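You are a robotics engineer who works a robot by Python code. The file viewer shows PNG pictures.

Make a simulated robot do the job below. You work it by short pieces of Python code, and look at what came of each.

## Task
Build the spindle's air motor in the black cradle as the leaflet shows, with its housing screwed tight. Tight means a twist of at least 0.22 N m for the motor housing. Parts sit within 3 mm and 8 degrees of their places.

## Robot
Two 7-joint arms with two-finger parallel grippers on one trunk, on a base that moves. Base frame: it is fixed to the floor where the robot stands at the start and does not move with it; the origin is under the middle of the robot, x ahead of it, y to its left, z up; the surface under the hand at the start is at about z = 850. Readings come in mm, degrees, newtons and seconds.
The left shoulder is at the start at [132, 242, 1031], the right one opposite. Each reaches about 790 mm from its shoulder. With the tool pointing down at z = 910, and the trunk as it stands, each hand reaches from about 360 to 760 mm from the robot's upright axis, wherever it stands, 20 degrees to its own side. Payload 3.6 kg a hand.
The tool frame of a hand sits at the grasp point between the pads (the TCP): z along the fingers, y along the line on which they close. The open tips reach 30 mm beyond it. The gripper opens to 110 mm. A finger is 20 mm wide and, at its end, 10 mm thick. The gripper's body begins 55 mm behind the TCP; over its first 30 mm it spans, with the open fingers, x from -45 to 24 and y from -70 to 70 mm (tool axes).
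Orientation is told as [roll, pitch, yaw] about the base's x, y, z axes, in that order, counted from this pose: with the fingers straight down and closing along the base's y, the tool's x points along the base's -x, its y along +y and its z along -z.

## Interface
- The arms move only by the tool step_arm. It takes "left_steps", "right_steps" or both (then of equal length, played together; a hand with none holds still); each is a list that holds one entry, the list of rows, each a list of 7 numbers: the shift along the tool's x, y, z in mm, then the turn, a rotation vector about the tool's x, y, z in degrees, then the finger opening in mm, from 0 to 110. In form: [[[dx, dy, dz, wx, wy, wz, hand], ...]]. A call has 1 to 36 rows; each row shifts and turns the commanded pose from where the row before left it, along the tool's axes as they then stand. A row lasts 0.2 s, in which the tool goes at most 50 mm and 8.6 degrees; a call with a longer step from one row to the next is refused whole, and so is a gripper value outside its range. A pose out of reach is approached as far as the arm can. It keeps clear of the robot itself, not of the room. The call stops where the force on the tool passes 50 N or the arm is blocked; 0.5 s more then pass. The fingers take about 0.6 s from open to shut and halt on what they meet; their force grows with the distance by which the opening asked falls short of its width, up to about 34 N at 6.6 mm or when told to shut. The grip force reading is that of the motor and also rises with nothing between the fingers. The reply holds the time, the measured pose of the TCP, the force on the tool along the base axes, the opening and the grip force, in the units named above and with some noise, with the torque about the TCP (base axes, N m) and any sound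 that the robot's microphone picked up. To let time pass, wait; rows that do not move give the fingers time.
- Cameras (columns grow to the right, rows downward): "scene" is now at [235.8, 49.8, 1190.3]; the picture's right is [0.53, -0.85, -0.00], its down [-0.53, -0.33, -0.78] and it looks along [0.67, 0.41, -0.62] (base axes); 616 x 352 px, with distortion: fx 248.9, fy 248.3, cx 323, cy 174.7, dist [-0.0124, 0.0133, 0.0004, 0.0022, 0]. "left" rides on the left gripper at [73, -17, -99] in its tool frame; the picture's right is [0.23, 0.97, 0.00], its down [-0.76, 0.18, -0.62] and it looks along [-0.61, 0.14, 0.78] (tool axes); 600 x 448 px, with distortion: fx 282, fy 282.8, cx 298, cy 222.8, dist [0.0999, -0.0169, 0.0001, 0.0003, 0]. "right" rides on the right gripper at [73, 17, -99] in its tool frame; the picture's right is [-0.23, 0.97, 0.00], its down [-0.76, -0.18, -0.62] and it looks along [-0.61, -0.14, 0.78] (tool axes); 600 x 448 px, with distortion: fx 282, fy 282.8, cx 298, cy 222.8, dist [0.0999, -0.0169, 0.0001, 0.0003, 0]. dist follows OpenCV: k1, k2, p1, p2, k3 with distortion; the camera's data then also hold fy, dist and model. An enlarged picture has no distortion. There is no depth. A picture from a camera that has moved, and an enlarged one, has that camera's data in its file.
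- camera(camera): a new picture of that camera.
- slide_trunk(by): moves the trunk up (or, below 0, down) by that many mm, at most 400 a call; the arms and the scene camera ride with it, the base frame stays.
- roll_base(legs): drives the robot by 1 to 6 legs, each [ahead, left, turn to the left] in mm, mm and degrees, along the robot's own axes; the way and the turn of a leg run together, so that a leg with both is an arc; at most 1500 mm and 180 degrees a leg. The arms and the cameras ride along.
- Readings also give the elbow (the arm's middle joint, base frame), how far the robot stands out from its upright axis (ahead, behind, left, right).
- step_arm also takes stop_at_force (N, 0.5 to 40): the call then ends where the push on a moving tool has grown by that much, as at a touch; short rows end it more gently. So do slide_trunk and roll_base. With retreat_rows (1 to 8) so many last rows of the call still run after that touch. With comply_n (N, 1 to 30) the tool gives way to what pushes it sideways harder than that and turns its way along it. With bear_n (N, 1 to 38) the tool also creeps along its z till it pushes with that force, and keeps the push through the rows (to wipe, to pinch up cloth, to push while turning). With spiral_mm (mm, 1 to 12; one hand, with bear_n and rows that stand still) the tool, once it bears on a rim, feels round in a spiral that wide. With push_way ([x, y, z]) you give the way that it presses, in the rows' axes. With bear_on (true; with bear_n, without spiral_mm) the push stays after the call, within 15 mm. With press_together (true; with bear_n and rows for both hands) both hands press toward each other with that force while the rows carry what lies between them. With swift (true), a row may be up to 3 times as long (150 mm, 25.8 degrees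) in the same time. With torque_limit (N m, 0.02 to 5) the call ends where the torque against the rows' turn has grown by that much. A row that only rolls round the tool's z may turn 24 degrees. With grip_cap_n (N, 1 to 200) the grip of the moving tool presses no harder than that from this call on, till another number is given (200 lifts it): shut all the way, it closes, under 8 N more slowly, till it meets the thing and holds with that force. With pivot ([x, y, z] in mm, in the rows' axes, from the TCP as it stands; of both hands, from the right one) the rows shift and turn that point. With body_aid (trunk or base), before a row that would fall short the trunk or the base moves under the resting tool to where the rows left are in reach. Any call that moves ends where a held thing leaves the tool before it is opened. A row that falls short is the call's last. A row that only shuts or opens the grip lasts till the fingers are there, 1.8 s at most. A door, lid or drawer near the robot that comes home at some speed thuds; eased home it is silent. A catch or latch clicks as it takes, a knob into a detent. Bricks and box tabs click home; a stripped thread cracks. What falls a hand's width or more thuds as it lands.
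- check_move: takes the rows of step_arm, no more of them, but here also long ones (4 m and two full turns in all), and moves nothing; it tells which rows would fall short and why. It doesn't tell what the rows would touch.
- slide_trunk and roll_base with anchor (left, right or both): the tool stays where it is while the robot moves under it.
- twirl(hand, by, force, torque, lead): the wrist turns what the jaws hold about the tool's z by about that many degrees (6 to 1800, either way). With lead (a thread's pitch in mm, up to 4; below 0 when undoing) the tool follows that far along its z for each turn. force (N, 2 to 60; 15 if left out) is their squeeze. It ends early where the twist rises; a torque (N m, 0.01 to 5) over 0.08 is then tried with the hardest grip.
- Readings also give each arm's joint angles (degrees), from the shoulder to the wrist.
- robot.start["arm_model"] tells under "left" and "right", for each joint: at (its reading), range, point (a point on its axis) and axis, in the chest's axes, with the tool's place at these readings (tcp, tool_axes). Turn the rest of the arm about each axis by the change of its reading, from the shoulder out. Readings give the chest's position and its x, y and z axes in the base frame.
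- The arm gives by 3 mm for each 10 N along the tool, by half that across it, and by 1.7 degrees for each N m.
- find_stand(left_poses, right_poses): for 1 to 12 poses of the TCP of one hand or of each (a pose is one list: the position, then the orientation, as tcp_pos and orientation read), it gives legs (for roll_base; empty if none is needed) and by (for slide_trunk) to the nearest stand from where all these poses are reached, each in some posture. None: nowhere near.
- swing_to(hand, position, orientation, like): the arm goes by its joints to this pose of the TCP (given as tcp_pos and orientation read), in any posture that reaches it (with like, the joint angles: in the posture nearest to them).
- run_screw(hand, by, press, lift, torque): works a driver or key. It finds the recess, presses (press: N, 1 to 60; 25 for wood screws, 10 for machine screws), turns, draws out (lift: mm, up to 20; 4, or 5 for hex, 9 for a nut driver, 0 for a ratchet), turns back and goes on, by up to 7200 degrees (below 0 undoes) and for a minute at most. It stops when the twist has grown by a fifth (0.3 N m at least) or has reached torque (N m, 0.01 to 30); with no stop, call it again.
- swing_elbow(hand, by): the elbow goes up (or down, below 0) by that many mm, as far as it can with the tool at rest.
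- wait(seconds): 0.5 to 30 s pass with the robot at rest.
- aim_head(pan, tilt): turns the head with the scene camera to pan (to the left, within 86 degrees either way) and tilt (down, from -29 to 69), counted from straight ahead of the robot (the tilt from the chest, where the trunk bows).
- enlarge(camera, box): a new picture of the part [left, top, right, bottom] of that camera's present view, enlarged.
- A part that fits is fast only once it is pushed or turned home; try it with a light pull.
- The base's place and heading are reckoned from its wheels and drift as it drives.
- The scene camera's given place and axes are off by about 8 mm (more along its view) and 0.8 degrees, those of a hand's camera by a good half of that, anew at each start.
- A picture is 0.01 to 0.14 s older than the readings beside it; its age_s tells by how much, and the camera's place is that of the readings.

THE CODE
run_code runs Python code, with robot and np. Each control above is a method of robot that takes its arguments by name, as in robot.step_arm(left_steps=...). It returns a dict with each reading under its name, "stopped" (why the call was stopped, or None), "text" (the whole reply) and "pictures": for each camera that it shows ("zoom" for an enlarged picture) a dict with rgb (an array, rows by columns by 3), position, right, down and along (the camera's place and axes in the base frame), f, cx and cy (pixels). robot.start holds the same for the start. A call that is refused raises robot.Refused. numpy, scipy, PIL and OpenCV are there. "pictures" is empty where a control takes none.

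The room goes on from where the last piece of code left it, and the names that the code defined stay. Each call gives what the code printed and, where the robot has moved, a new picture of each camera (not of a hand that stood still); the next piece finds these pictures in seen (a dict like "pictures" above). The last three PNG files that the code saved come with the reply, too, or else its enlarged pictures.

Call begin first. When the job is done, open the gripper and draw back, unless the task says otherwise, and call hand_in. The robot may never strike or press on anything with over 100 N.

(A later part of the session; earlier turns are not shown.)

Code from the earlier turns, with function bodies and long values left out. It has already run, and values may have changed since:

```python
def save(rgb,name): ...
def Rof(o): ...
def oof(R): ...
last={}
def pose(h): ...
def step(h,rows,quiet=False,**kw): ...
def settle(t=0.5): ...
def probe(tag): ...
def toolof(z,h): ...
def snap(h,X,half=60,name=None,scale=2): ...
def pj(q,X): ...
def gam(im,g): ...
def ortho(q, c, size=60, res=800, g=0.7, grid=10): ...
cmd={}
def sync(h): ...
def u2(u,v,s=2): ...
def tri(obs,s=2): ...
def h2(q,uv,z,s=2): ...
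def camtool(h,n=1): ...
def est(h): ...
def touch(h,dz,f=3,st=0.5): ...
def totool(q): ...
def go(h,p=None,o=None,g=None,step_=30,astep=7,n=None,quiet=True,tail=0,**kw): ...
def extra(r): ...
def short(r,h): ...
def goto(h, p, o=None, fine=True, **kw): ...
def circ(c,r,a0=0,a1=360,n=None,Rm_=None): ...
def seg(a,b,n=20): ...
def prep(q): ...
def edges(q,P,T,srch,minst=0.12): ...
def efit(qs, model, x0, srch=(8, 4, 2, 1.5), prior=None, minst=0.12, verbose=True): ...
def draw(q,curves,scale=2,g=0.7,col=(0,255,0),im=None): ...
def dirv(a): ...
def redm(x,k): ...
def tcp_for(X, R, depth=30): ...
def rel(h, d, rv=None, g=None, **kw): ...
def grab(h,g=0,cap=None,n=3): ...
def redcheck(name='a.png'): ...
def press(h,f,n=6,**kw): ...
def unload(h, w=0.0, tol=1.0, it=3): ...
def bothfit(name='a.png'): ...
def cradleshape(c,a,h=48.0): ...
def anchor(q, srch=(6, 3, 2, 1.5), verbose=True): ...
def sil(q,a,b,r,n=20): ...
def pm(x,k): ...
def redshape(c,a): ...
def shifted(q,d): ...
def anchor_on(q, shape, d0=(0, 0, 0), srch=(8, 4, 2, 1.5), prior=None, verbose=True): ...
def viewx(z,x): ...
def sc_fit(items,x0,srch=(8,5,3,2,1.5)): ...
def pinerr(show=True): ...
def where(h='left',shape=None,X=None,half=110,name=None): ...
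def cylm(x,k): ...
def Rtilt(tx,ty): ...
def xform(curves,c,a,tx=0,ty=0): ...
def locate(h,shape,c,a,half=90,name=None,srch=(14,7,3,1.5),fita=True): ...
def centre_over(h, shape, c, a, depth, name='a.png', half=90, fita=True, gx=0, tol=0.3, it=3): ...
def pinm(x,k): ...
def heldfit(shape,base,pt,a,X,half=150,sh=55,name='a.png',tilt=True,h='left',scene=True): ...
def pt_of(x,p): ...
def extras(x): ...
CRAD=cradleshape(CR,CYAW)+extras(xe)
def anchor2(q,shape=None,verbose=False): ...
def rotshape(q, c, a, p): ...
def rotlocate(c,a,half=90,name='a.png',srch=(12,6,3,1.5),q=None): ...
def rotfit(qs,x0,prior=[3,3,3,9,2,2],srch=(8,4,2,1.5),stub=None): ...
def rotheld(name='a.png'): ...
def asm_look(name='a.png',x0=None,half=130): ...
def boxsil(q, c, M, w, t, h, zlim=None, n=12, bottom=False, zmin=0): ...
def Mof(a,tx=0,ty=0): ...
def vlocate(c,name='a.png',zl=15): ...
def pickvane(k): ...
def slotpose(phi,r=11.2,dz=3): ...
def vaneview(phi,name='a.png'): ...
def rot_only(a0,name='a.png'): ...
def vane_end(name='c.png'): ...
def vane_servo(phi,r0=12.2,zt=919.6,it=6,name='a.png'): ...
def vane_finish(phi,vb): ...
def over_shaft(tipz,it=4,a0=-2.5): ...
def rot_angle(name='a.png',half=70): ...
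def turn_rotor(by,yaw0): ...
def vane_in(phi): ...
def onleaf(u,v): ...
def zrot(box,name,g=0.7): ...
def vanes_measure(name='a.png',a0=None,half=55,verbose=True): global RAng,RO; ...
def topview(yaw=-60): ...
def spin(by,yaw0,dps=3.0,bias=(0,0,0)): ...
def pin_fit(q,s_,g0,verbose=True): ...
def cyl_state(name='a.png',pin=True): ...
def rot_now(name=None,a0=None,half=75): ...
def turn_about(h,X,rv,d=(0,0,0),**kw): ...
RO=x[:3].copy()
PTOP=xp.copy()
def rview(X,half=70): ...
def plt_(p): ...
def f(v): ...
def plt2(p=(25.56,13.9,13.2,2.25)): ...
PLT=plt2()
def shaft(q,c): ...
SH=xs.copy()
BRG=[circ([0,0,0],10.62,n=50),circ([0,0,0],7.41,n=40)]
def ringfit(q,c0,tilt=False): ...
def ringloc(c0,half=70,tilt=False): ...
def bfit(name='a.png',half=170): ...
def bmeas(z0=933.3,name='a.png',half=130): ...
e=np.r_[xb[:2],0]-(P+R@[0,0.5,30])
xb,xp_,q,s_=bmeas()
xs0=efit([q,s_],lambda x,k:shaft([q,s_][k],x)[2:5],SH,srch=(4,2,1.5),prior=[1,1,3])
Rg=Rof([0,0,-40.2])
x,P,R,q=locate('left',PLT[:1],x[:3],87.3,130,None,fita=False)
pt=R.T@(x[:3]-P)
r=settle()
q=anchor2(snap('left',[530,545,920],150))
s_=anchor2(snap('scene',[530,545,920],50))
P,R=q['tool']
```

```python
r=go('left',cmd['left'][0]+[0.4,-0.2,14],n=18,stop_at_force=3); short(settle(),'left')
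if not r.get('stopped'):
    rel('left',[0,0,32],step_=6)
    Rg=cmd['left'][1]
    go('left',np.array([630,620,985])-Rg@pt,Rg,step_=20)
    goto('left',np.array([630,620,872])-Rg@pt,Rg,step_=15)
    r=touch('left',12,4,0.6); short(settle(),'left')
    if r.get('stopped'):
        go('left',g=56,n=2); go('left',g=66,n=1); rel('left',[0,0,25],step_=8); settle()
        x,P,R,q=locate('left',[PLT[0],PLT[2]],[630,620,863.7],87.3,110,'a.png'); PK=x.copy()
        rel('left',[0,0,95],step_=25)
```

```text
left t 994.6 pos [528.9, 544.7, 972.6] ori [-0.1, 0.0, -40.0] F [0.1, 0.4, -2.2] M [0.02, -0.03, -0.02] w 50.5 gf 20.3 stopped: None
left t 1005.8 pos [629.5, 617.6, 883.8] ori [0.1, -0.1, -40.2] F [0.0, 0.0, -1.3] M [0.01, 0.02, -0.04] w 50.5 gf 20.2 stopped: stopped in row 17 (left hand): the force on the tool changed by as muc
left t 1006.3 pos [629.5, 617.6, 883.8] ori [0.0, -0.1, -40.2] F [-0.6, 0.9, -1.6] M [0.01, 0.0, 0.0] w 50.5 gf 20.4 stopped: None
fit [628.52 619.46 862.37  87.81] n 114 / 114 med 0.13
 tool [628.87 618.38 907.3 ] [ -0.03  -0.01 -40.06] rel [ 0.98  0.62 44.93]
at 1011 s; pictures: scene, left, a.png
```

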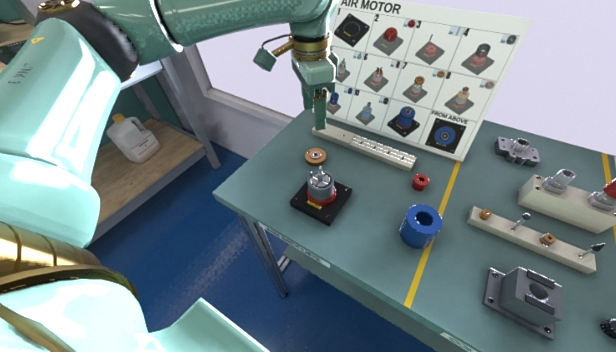

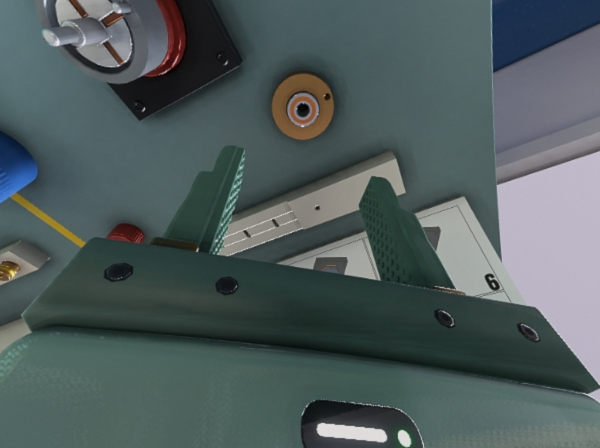

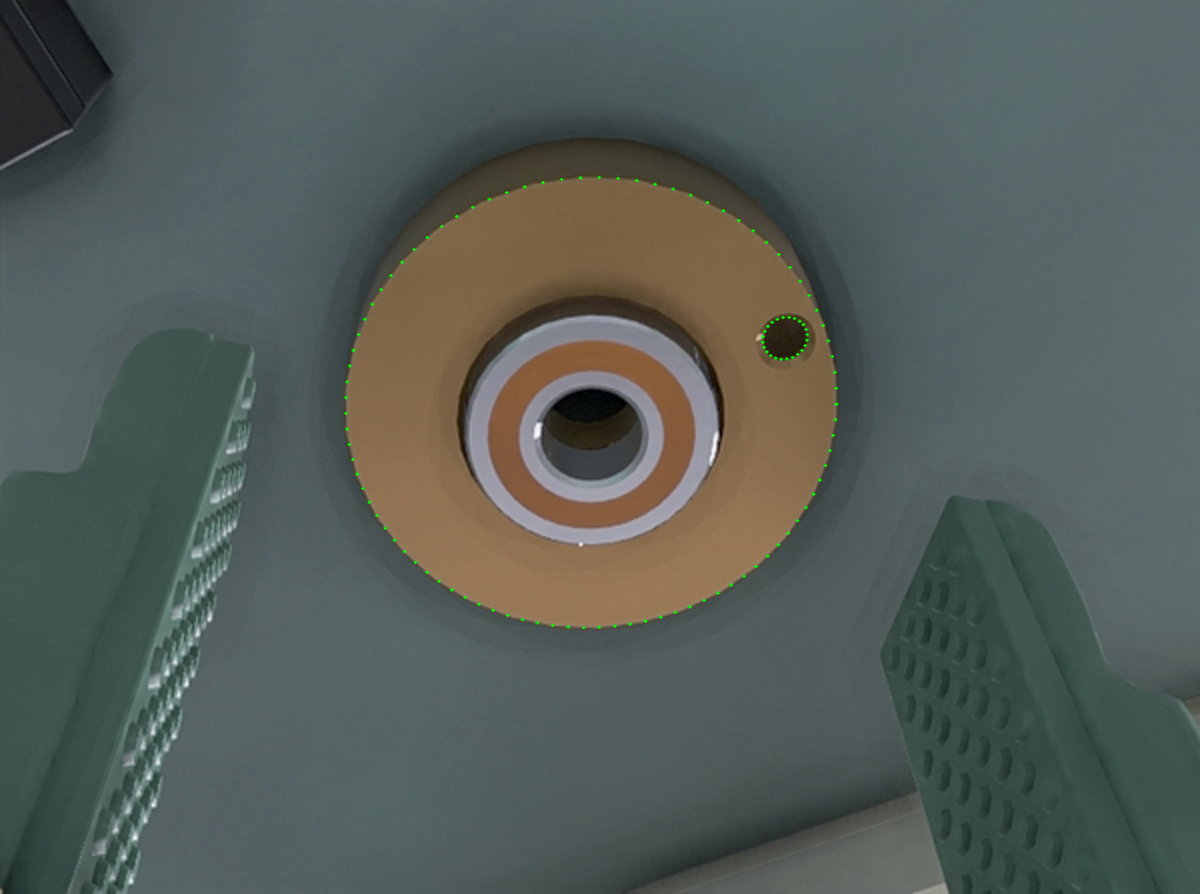

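```python
topview(-60)
x,q,s_=asm_look('b.png',np.r_[RO,-2]); RO=x[:3].copy()
xp,m=pin_fit(q,s_,PTOP); PTOP=xp.copy()
Rg=Rof([0,0,-92]); 
go('left',PTOP+[0,1,75]-Rg@[0,4,0],Rg,g=0,step_=15)
goto('left',PTOP+[0,1,5]-Rg@[0,4,30],Rg,step_=10)
q=anchor2(snap('left',[530,545,920],170)); P,R=q['tool']; print('pin in tool',(R.T@(PTOP-P)).round(2))
s_=anchor2(snap('scene',[530,555,925],45))
save(np.hstack([draw(q,[],1.5),draw(s_,[],1.9)[:670,200:1000]]),'a.png')
```

```text
fit [530.08 545.1  917.63  -2.02] n 449 / 464 med 0.31
fit [529.75 545.36 918.11] n 297 / 320 med 0.35
fit [530.31 566.95 927.93] n 86 / 88 med 0.21
pin in tool [-2.15  3.26 35.09]
at 1018 s; pictures: scene, left, b.png, a.png
```

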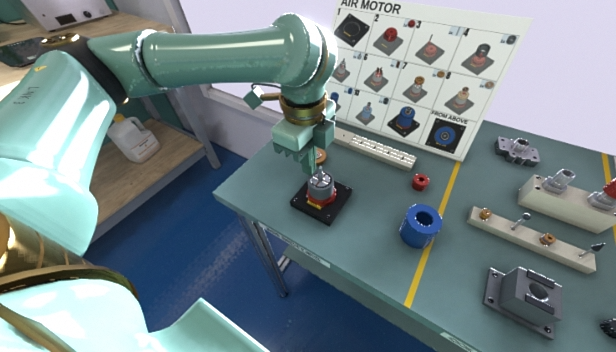

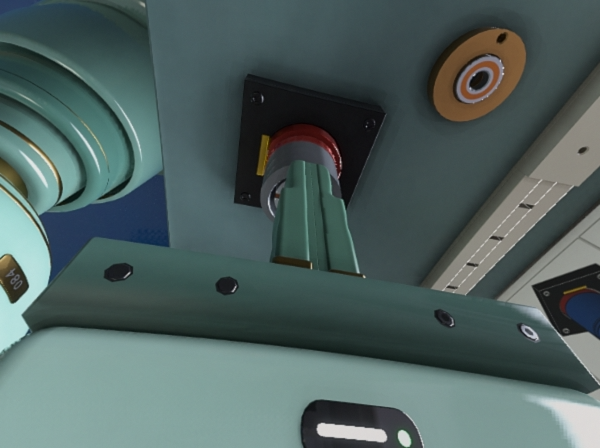

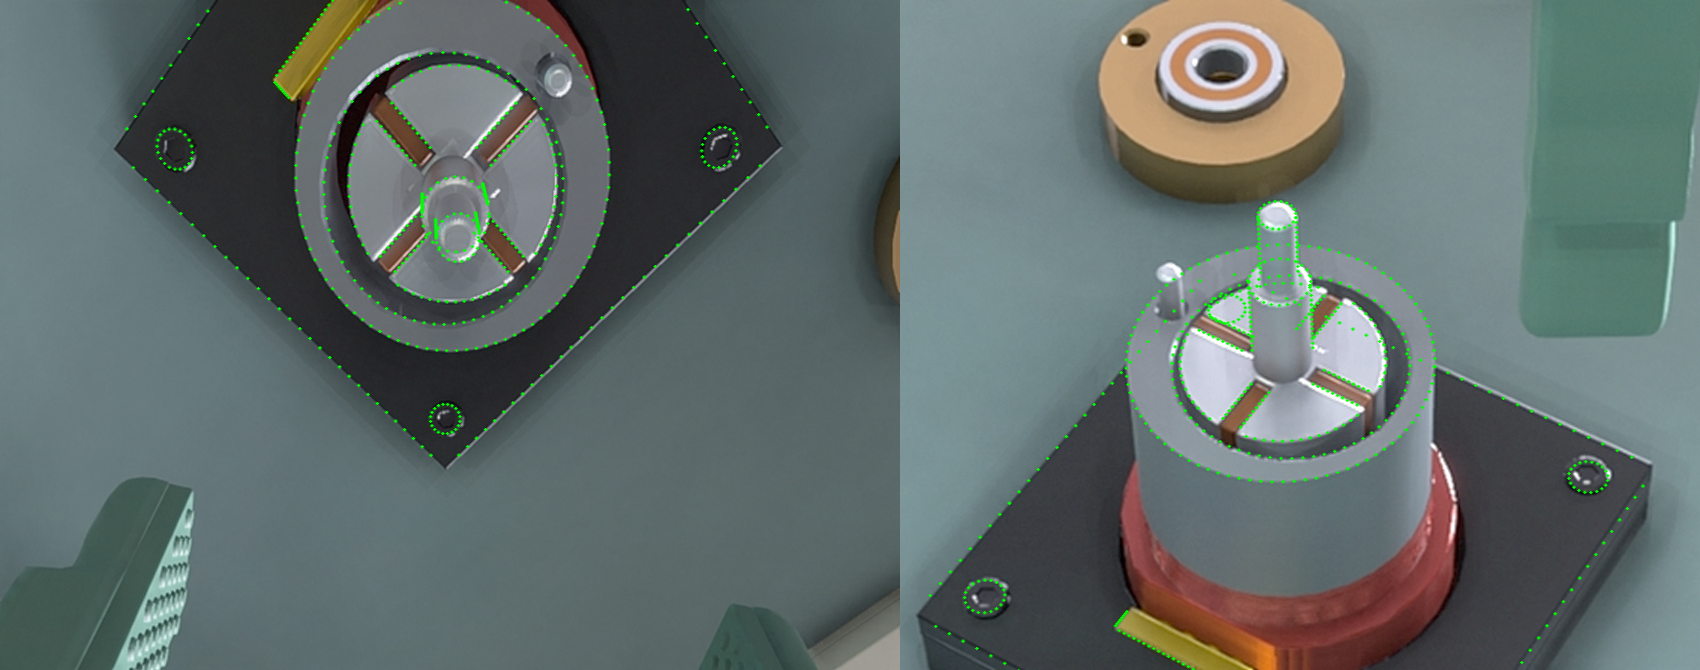

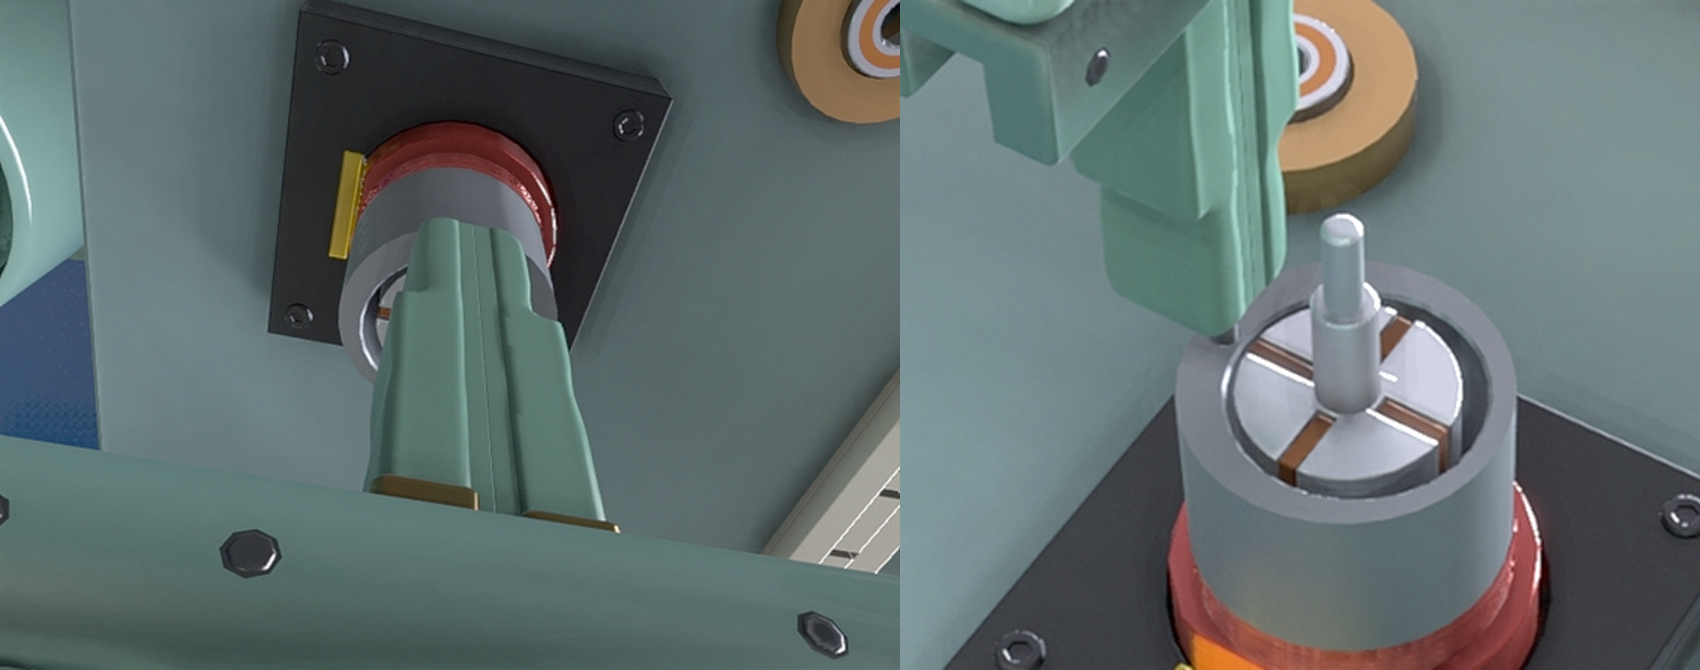

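```python
r=touch('left',8,3,0.5)
r=press('left',14); r=press('left',24)
q=anchor2(snap('left',[530,545,920],170)); P,R=q['tool']; print('tip',(P+R@[0,4,30]).round(2))
p,R=pose('left'); sync('left'); rel('left',[0,0,5],n=5); settle(); sync('left'); short(last,'left')
```

```text
left t 1021.4 pos [527.3, 568.9, 958.3] ori [-0.2, 0.1, -91.9] F [0.1, 0.7, 1.9] M [-0.02, -0.01, 0.02] w 0.0 gf 0.0 stopped: stopped in row 12 (left hand): the force on the tool changed by as muc
left t 1022.8 pos [527.5, 569.4, 958.1] ori [0.1, 0.2, -91.9] F [0.2, 0.9, 13.3] M [-0.04, -0.05, 0.01] w 0.0 gf 0.5 stopped: None
  mean F [0.54, -0.24, 11.52]
left t 1024.1 pos [527.4, 568.5, 958.0] ori [0.4, 0.0, -91.9] F [-0.8, 0.8, 22.8] M [-0.01, -0.05, 0.04] w 0.0 gf 0.6 stopped: None
  mean F [0.61, 0.49, 22.38]
tip [531.9  568.5  928.57]
  (resync) [-0.1  0.3 -4.9]
left t 1025.8 pos [527.3, 568.8, 958.1] ori [0.0, 0.2, -91.9] F [0.6, -1.0, 11.8] M [-0.04, -0.05, 0.01] w 0.0 gf 0.9 stopped: None
at 1026 s; pictures: scene, left, 1931_zoom.png
```

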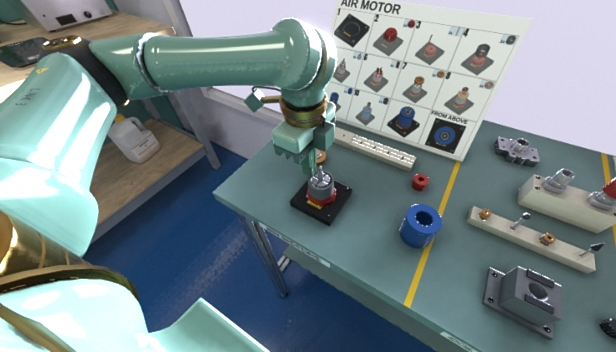

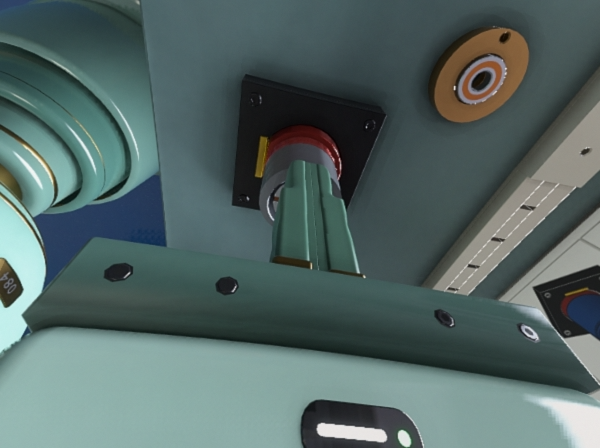

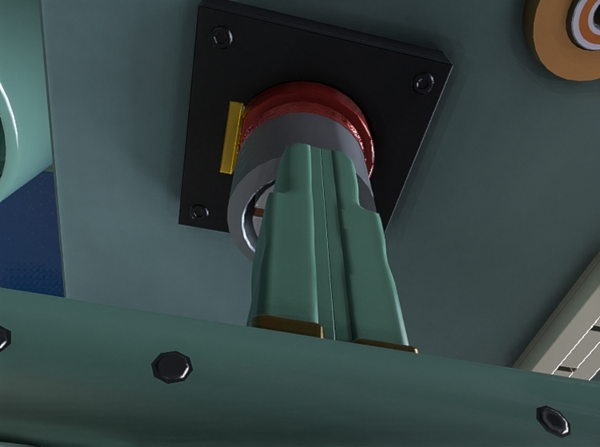

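```python
unload('left'); rel('left',[0,0,8],step_=3); sync('left'); rel('left',[0,0,38],step_=12)
topview(-60)
out,z=vanes_measure('a.png')
x,q,s_=asm_look(None,np.r_[RO,-2]); RO=x[:3].copy()
xp,m=pin_fit(q,s_,PTOP); PTOP=xp.copy()
PL2=[PLT[0],PLT[2]]
Rg=Rof([0,0,-40]); go('left',np.r_[PK[:2],1000],Rg,g=66,step_=25)
goto('left',tcp_for(PK[:3],Rg,45),Rg,step_=20)
x,P,R=centre_over('left',PL2,PK[:3],87.8,40,half=110,tol=0.5,name='b.png')
```

```text
(resync) [-0.2  1.3 -4.7]
unloaded [ 0.15 -0.01  0.12] [527.2 569.9 959. ]
rotor -2.1 off cyl [ 0.14 -0.18 -0.12] vanes (angle, inner, outer) [(358, 8.0, 16.6), (88, 6.6, 17.4), (178, 5.7, 19.4), (268, 7.3, 16.5)]
fit [530.12 545.14 917.56  -1.9 ] n 452 / 464 med 0.35
fit [529.87 545.4  918.04] n 298 / 320 med 0.35
fit [529.96 567.06 927.82] n 87 / 88 med 0.2
fit [628.39 619.17 861.85  87.77] n 114 / 114 med 0.14
 tool [627.8  618.51 906.91] [ -0.07  -0.1  -39.99] rel [ 0.05  0.94 45.06]
fit [630.6  619.5  864.06  87.77] n 114 / 114 med 0.16
 tool [630.36 619.53 904.18] [  0.02  -0.13 -39.95] rel [-0.11  0.12 40.12]
 left-over [-0.19 -0.4  -0.12]
at 1039 s; pictures: scene, left, a.png, b.png
```

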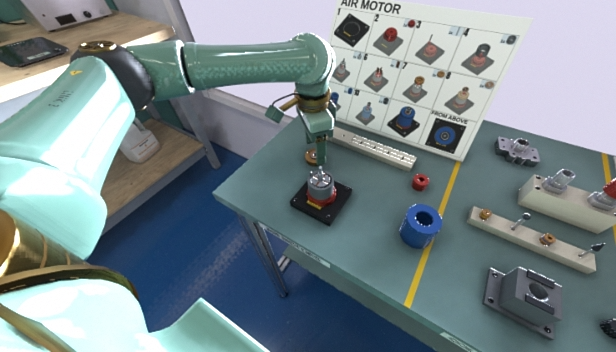

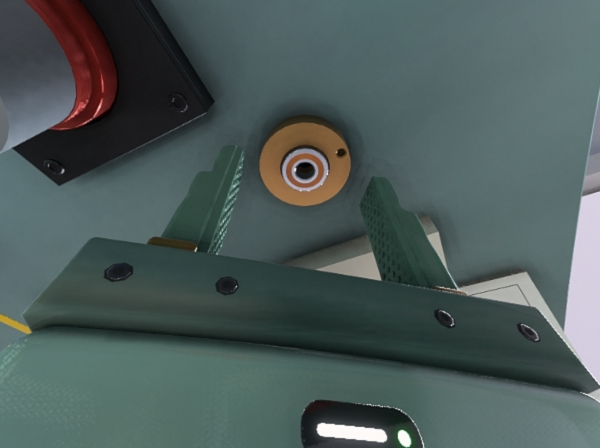

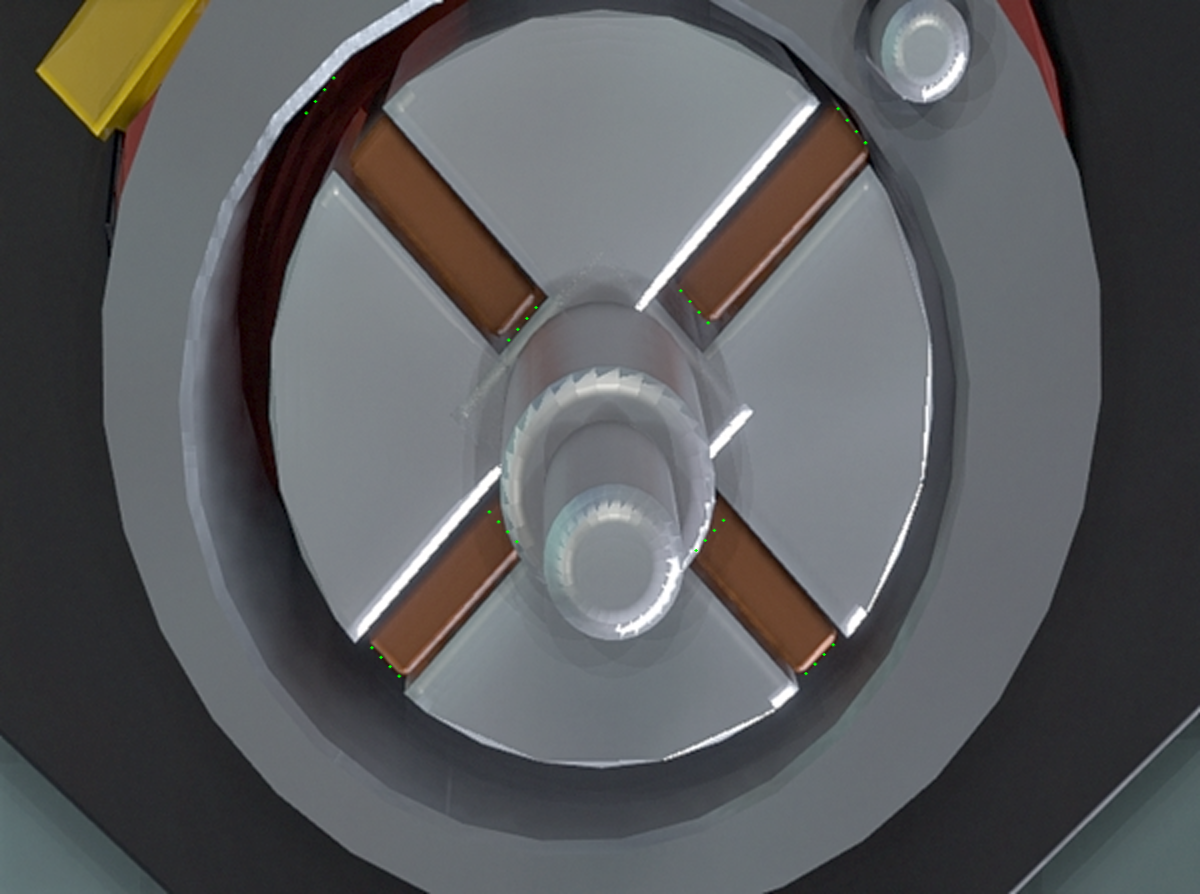

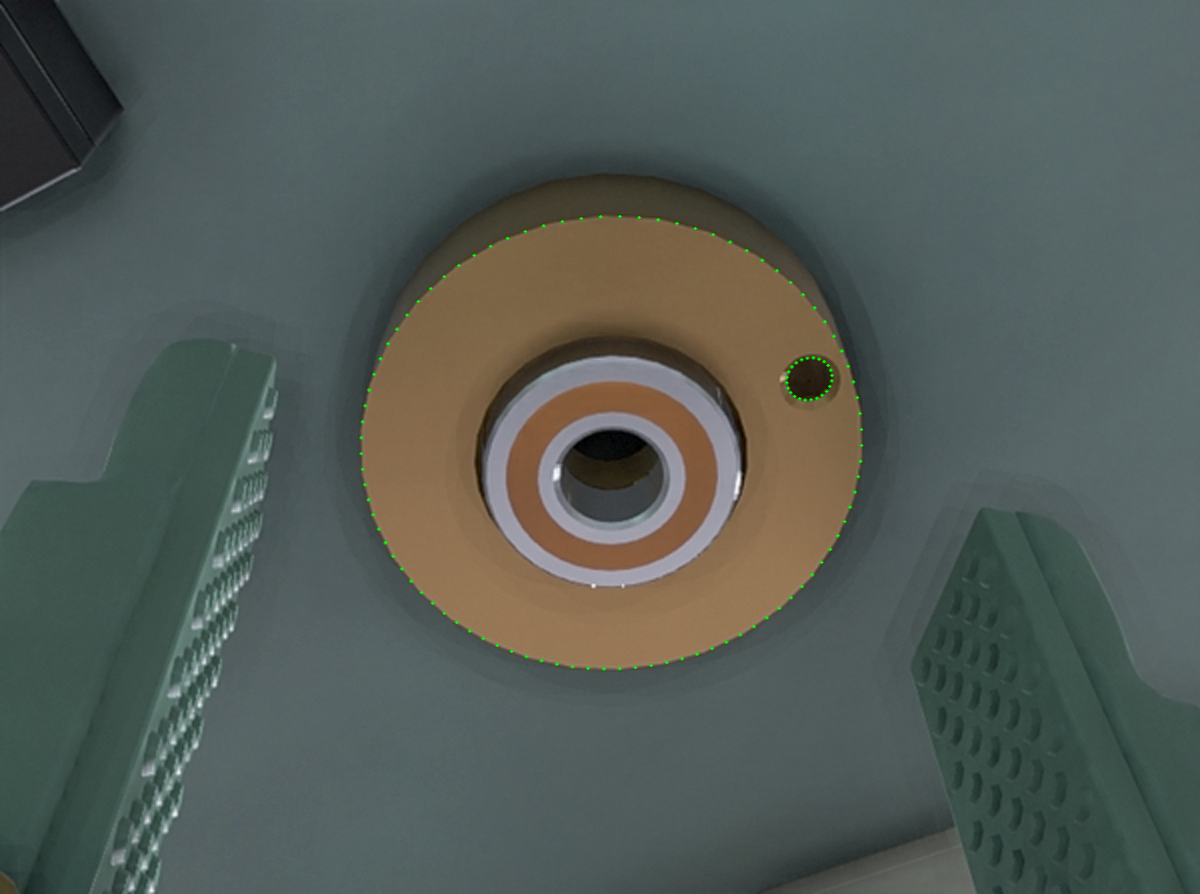

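```python
go('left',g=62,n=1)
rel('left',[-0.1,-0.2,-14],step_=5); settle()
x,P,R,q=locate('left',PL2,x[:3],87.8,120,None)
dz=(R.T@(x[:3]-P))[2]-20.2
e=x[:3]-(P+R@[0,0.5,dz+20.2]); print(e,dz)
rel('left',[e[0],e[1],0],n=1); r=touch('left',dz,4,0.7); settle()
grab('left',55,n=2); grab('left',0,cap=22); short(settle(),'left')
x,P,R,q=locate('left',PL2,x[:3],87.8,120,None)
pt=R.T@(x[:3]-P); pa=x[3]-oof(R)[2]
rel('left',[0,0,12],step_=4); rel('left',[0,0,110],step_=25)
Rg=Rof([0,0,89.3-pa])
TG=np.array([RO[0],RO[1],985])
go('left',TG-Rg@pt,Rg,step_=25); goto('left',TG-[0,0,13]-Rg@pt,Rg,step_=6)
PL3=PL2+[(c[0]+[0,0,3.1],c[1]) for c in BRG]
x,qs=heldfit(PL3,CRAD,pt,89.3,[530,545,930],half=200,sh=65,name='a.png')
```

```text
fit [629.67 619.82 862.13  87.82] n 114 / 114 med 0.15
 tool [628.58 620.3  888.06] [ -0.02  -0.05 -40.  ] rel [-1.13  0.34 25.93]
[ 0.76383273 -0.84588532  0.00113421] 5.729451059065127
left t 1046.1 pos [629.0, 617.6, 883.7] ori [-0.1, -0.1, -39.9] F [0.0, 0.2, -0.3] M [0.01, -0.01, 0.01] w 55.1 gf 0.0 stopped: None
left t 1047.1 pos [629.4, 617.8, 883.7] ori [-0.1, -0.1, -39.9] F [-1.3, 0.0, 1.5] M [0.01, -0.01, 0.01] w 50.6 gf 20.3 stopped: None
left t 1047.6 pos [629.4, 617.7, 883.7] ori [-0.1, -0.1, -39.9] F [-1.6, -0.2, 1.0] M [0.03, 0.0, 0.0] w 50.6 gf 20.2 stopped: None
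fit [629.72 618.66 862.31  87.82] n 113 / 114 med 0.17
 tool [629.88 617.96 883.11] [ -0.1    0.05 -39.97] rel [ 0.55  0.47 20.79]
fit [530.55 545.19 971.01  89.06  -0.05   0.11] n 203 / 204 med 0.14
fit [530.63 545.15 970.77  88.91  -0.14  -0.33] n 329 / 408 med 0.24
 in tool [ 0.5   0.41 20.98] tool ori [ -0.04   0.04 -38.57]
at 1054 s; pictures: scene, left, a.png
```

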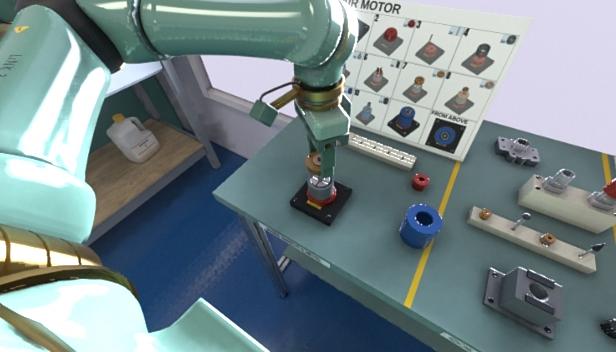

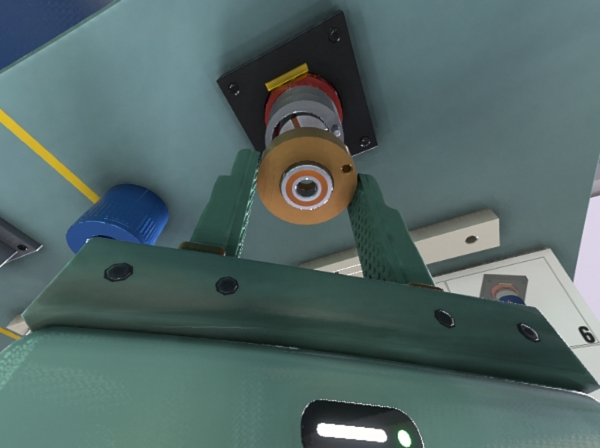

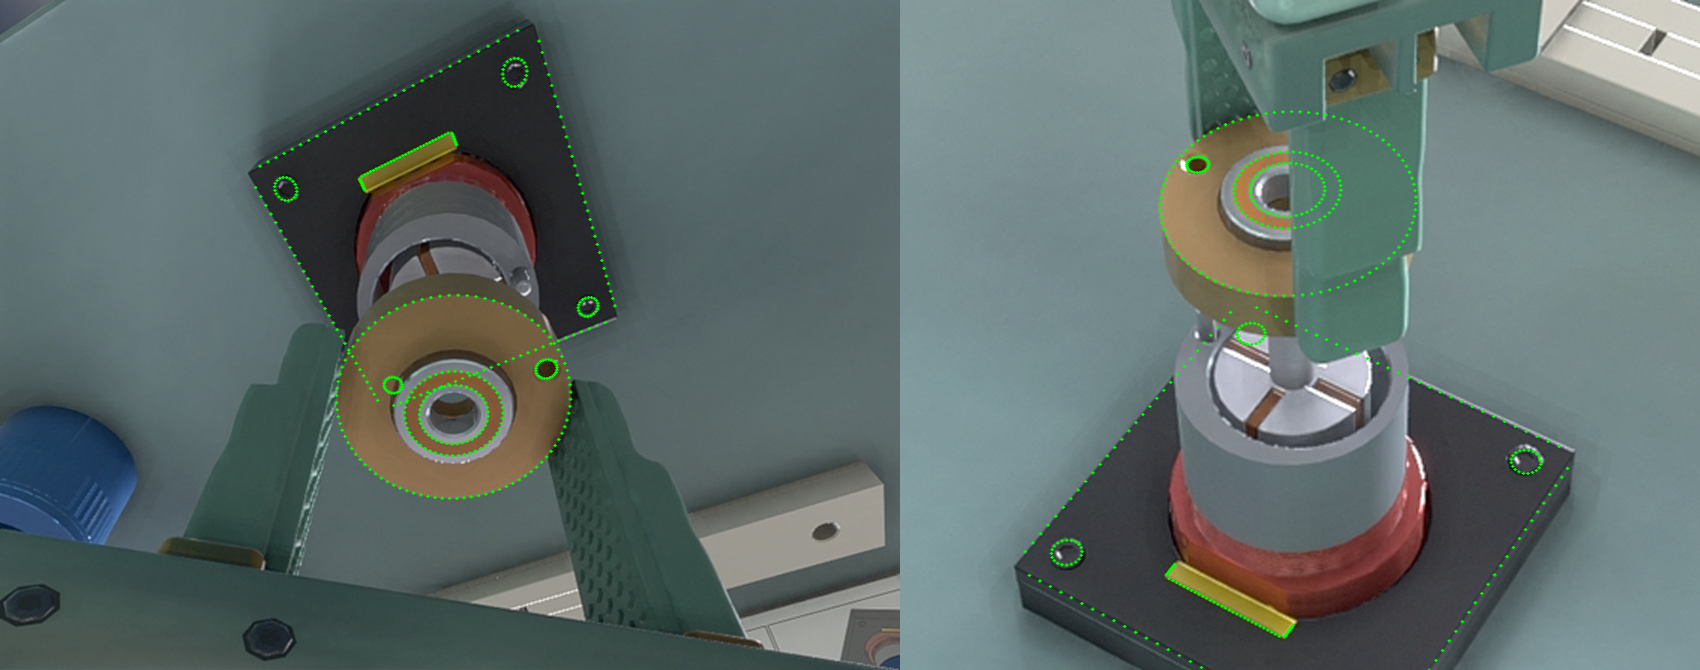

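```python
def pfit(name=None):
    x,qs=heldfit(PL3,CRAD,pt,89.3,[530,545,925],half=170,sh=60,name=name)
    cb=pt_of(x,[0,0,-12]); hb=pt_of(x,[21.6,0,-12])
    print('centre bottom',cb.round(2),(RO-cb)[:2].round(2),'hole bottom',hb.round(2),(PTOP-hb)[:2].round(2)); return x,cb,hb
cb=pt_of(x,[0,0,-12])
turn_about('left',cb,[0,0,0.4],np.r_[(RO-cb)[:2]*0.8,-1],n=2); settle()
r=touch('left',17.5,3,1.0); settle(); x,cb,hb=pfit()
for i in range(3):
    e=(RO-cb)[:2]
    if np.linalg.norm(e)<0.35: break
    rel('left',np.r_[e*0.8,0],n=2); settle(); x,cb,hb=pfit()
r=touch('left',cb[2]-930.5,3,0.5); short(settle(),'left'); x,cb,hb=pfit('a.png')
```

```text
fit [529.83 544.22 953.22  89.11   0.04   0.18] n 201 / 204 med 0.12
fit [529.91 544.18 953.02  89.07  -0.13  -0.1 ] n 338 / 408 med 0.24
 in tool [ 0.53  0.43 20.86] tool ori [  0.01   0.07 -38.58]
centre bottom [529.93 544.16 941.02] [0.2  0.98] hole bottom [530.28 565.75 940.97] [-0.31  1.31]
fit [529.94 545.24 953.18  89.14  -0.03   0.27] n 202 / 204 med 0.12
fit [530.12 545.16 952.79  89.01  -0.26  -0.18] n 330 / 408 med 0.25
 in tool [ 0.47  0.45 20.98] tool ori [ -0.08   0.05 -38.61]
centre bottom [530.16 545.11 940.79] [-0.03  0.03] hole bottom [530.53 566.71 940.69] [-0.56  0.36]
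left t 1065.3 pos [531.4, 543.9, 965.0] ori [0.1, 0.1, -38.4] F [-1.0, 0.2, -1.1] M [-0.01, -0.03, 0.0] w 50.6 gf 20.4 stopped: None
fit [530.23 545.71 942.52  89.14   0.04   0.17] n 200 / 204 med 0.15
fit [530.28 545.69 942.37  89.1   -0.01  -0.15] n 330 / 408 med 0.23
 in tool [ 0.61  0.4  20.74] tool ori [  0.01   0.03 -38.5 ]
centre bottom [530.31 545.69 930.37] [-0.19 -0.55] hole bottom [530.65 567.28 930.37] [-0.69 -0.22]
at 1065 s; pictures: scene, left, a.png
```

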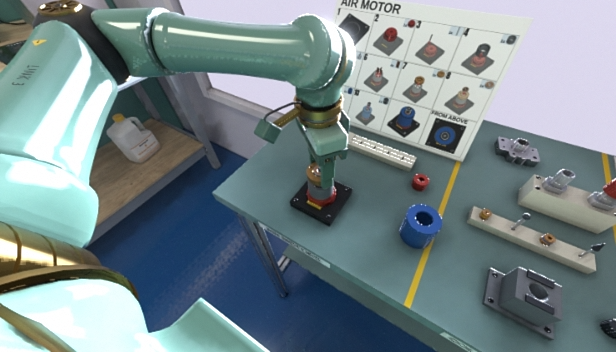

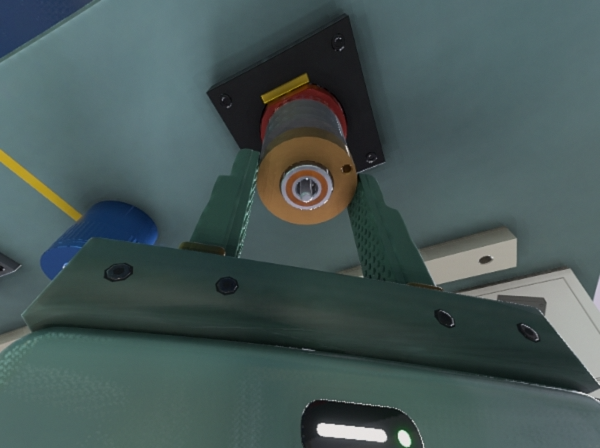

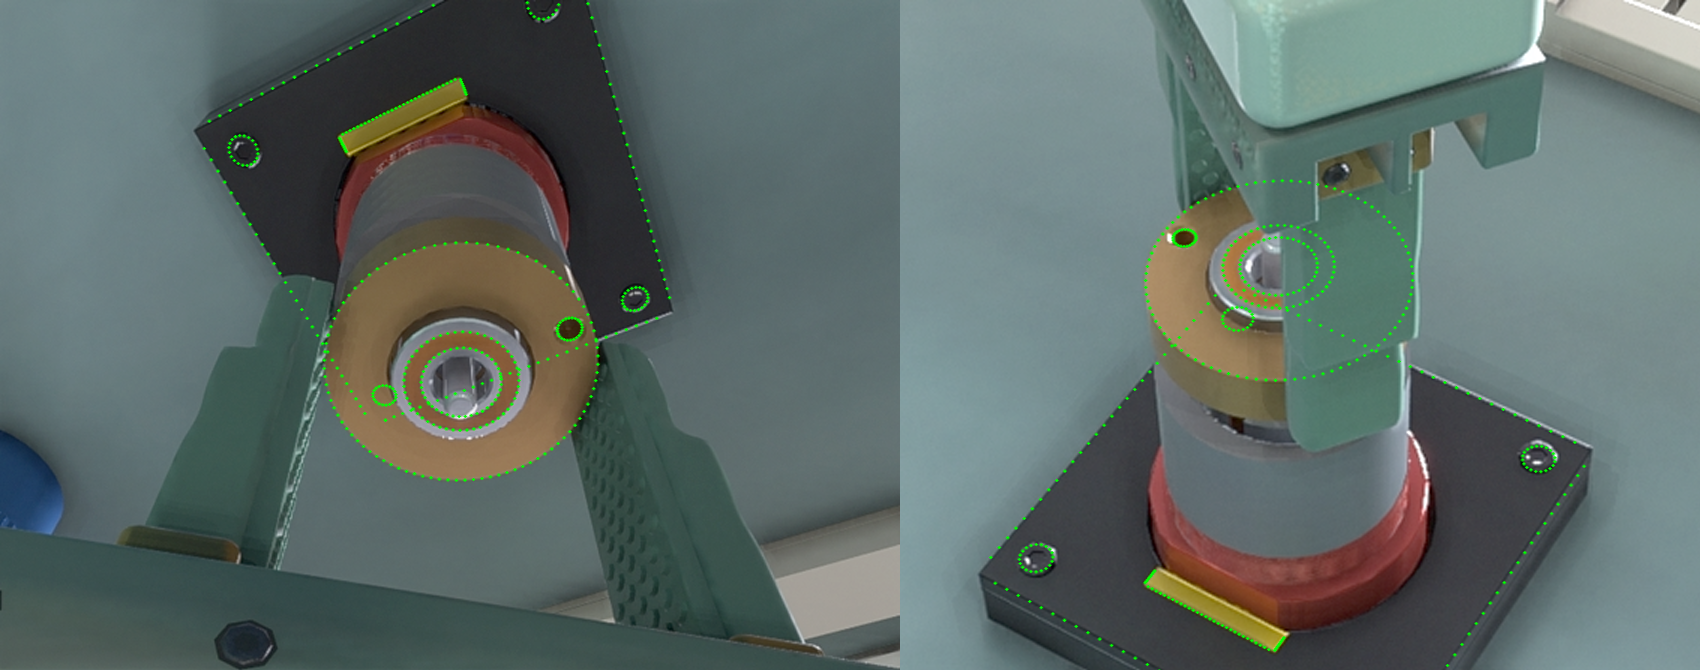

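```python
turn_about('left',cb,[0,0,0.4],[-0.25,-0.3,0],n=2); settle(); x,cb,hb=pfit()
r=touch('left',14.5,4,0.5); short(settle(),'left'); 
x,qs=heldfit(PL3[:1]+PL3[2:],CRAD,pt,89.3,[530,545,920],half=170,sh=60,name='a.png')
```

```text
fit [529.85 545.13 941.42  89.63   0.02   0.15] n 199 / 204 med 0.13
fit [529.89 545.11 941.29  89.59  -0.01  -0.15] n 327 / 408 med 0.22
 in tool [ 0.61  0.42 20.72] tool ori [  0.02   0.02 -38.05]
centre bottom [529.92 545.11 929.29] [0.21 0.02] hole bottom [530.07 566.71 929.29] [-0.11  0.35]
left t 1072.5 pos [530.4, 545.4, 952.0] ori [-0.1, 0.0, -37.9] F [0.5, -0.2, -1.7] M [-0.04, -0.04, -0.01] w 50.6 gf 20.4 stopped: stopped in row 29 (left hand): the force on the tool changed by as muc
left t 1073.1 pos [530.4, 545.4, 952.0] ori [-0.1, 0.0, -37.9] F [-0.7, -0.8, -1.6] M [0.02, -0.05, 0.01] w 50.6 gf 20.1 stopped: None
fit [529.59 546.03 930.55  90.37  -0.13   0.21] n 174 / 180 med 0.11
fit [529.76 545.96 930.22  90.36  -0.06  -0.05] n 285 / 360 med 0.18
 in tool [ 0.58  0.43 20.72] tool ori [ -0.14  -0.06 -37.99]
at 1073 s; pictures: scene, left, a.png
```

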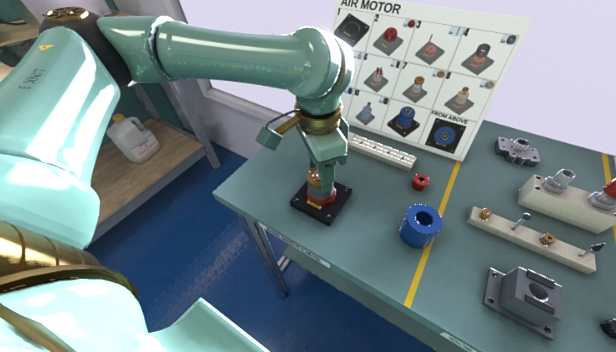

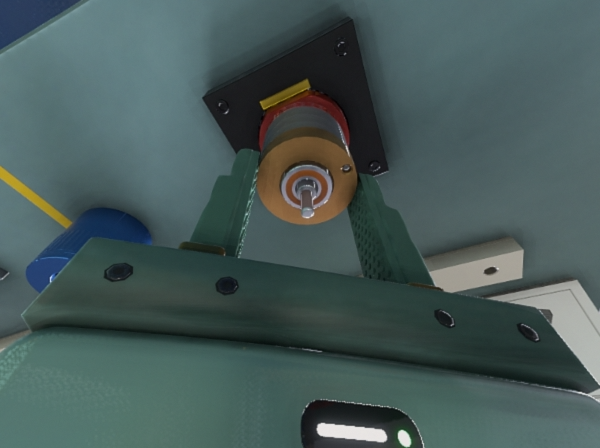

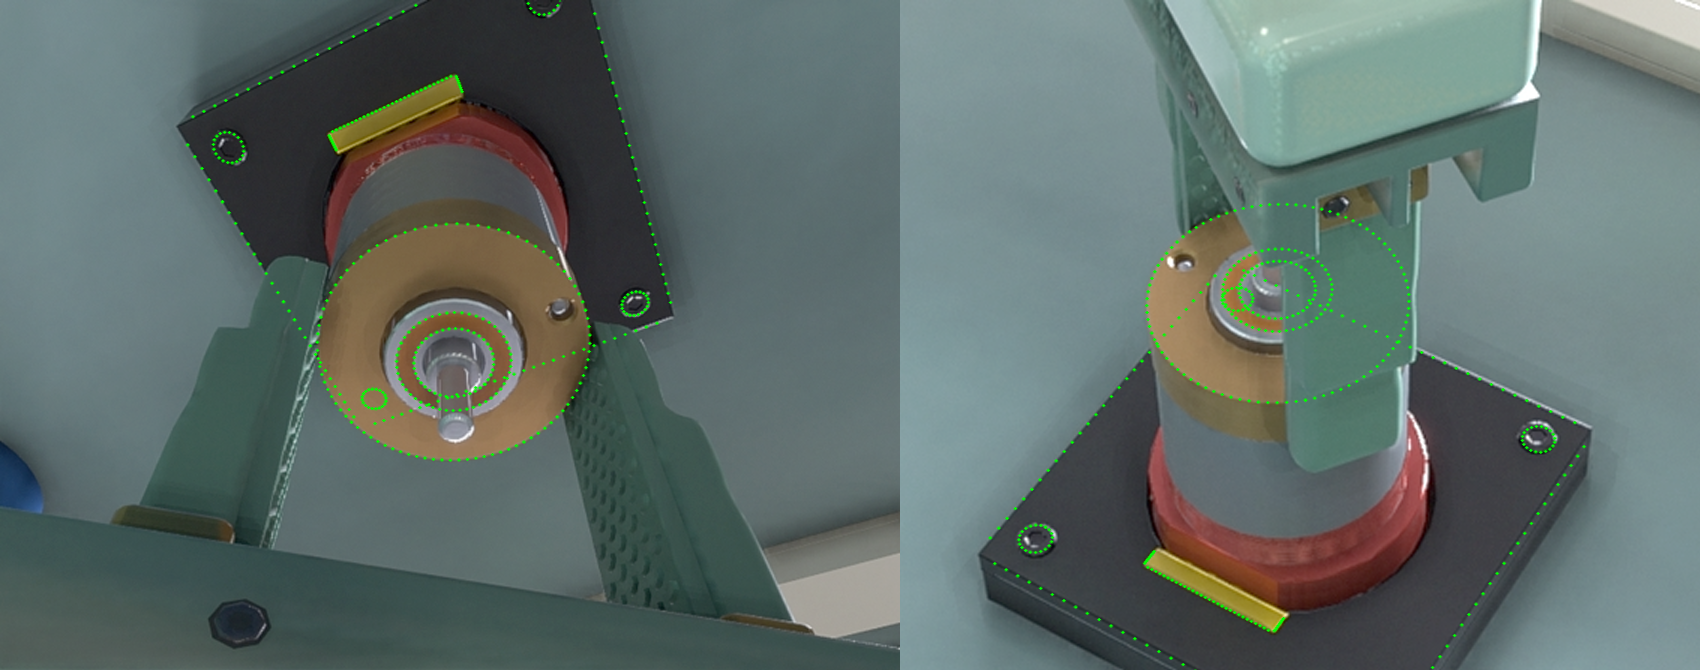

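```python
turn_about('left',x[:3],[0,0,-0.9],[0.25,-0.55,0],n=3); short(settle(),'left')
go('left',g=56,n=2); go('left',g=62,n=1); settle()
rel('left',[0,0,22],step_=5); settle()
xb,xp_,q,s_=bmeas(name='b.png')
P,R=q['tool']; e=np.r_[xb[:2],0]-(P+R@[0,0.5,30]); print(e[:2],(P+R@[0,0.5,30])[2])
rel('left',[e[0],e[1],0],n=2); go('left',g=17,n=4); settle()
r=touch('left',14,3,0.6); press('left',14); press('left',23)
sync('left'); step('left',[[0,0,-2,0,0,0,17]]*7); settle(); sync('left'); short(last,'left')
go('left',g=40,n=2); rel('left',[0,0,40],step_=10); settle()
xb,xp_,q,s_=bmeas()
```

```text
left t 1074.4 pos [531.8, 544.8, 952.1] ori [-0.2, 0.1, -38.4] F [0.3, 1.4, -1.9] M [0.02, -0.01, 0.01] w 50.6 gf 20.4 stopped: None
fit [530.39 544.57 930.11] n 143 / 180 med 0.18
fit [530.37 544.57 933.32  -0.13  -0.66] n 136 / 180 med 0.15
[-0.00707003 -0.13774094] 942.6332320523272
left t 1086.1 pos [530.7, 544.4, 964.6] ori [0.0, 0.2, -39.1] F [-0.3, -0.3, 1.6] M [0.0, 0.01, 0.02] w 17.1 gf 0.1 stopped: stopped in row 20 (left hand): the force on the tool changed by as muc
left t 1087.4 pos [530.4, 544.4, 964.5] ori [0.3, 0.0, -38.9] F [1.2, -0.1, 13.5] M [0.01, -0.03, -0.02] w 17.1 gf 0.1 stopped: None
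  mean F [1.21, 0.43, 11.24]
left t 1088.8 pos [530.3, 544.3, 964.4] ori [0.4, -0.2, -39.0] F [0.8, 1.8, 23.1] M [0.09, 0.0, 0.03] w 17.1 gf 0.5 stopped: None
  mean F [1.01, 1.51, 21.32]
left t 1090.5 pos [529.9, 543.8, 968.0] ori [0.0, 0.1, -39.0] F [0.9, 0.2, -0.1] M [0.0, -0.01, 0.03] w 17.0 gf 0.1 stopped: None
left t 1091.0 pos [529.8, 543.8, 967.9] ori [0.0, 0.1, -39.0] F [-0.3, 1.0, 0.4] M [0.02, 0.03, 0.0] w 17.0 gf 0.1 stopped: None
fit [530.25 544.61 930.12] n 168 / 180 med 0.18
fit [530.23 544.63 933.26   0.11  -0.24] n 172 / 180 med 0.18
at 1093 s; pictures: scene, left, b.png, a.png
```

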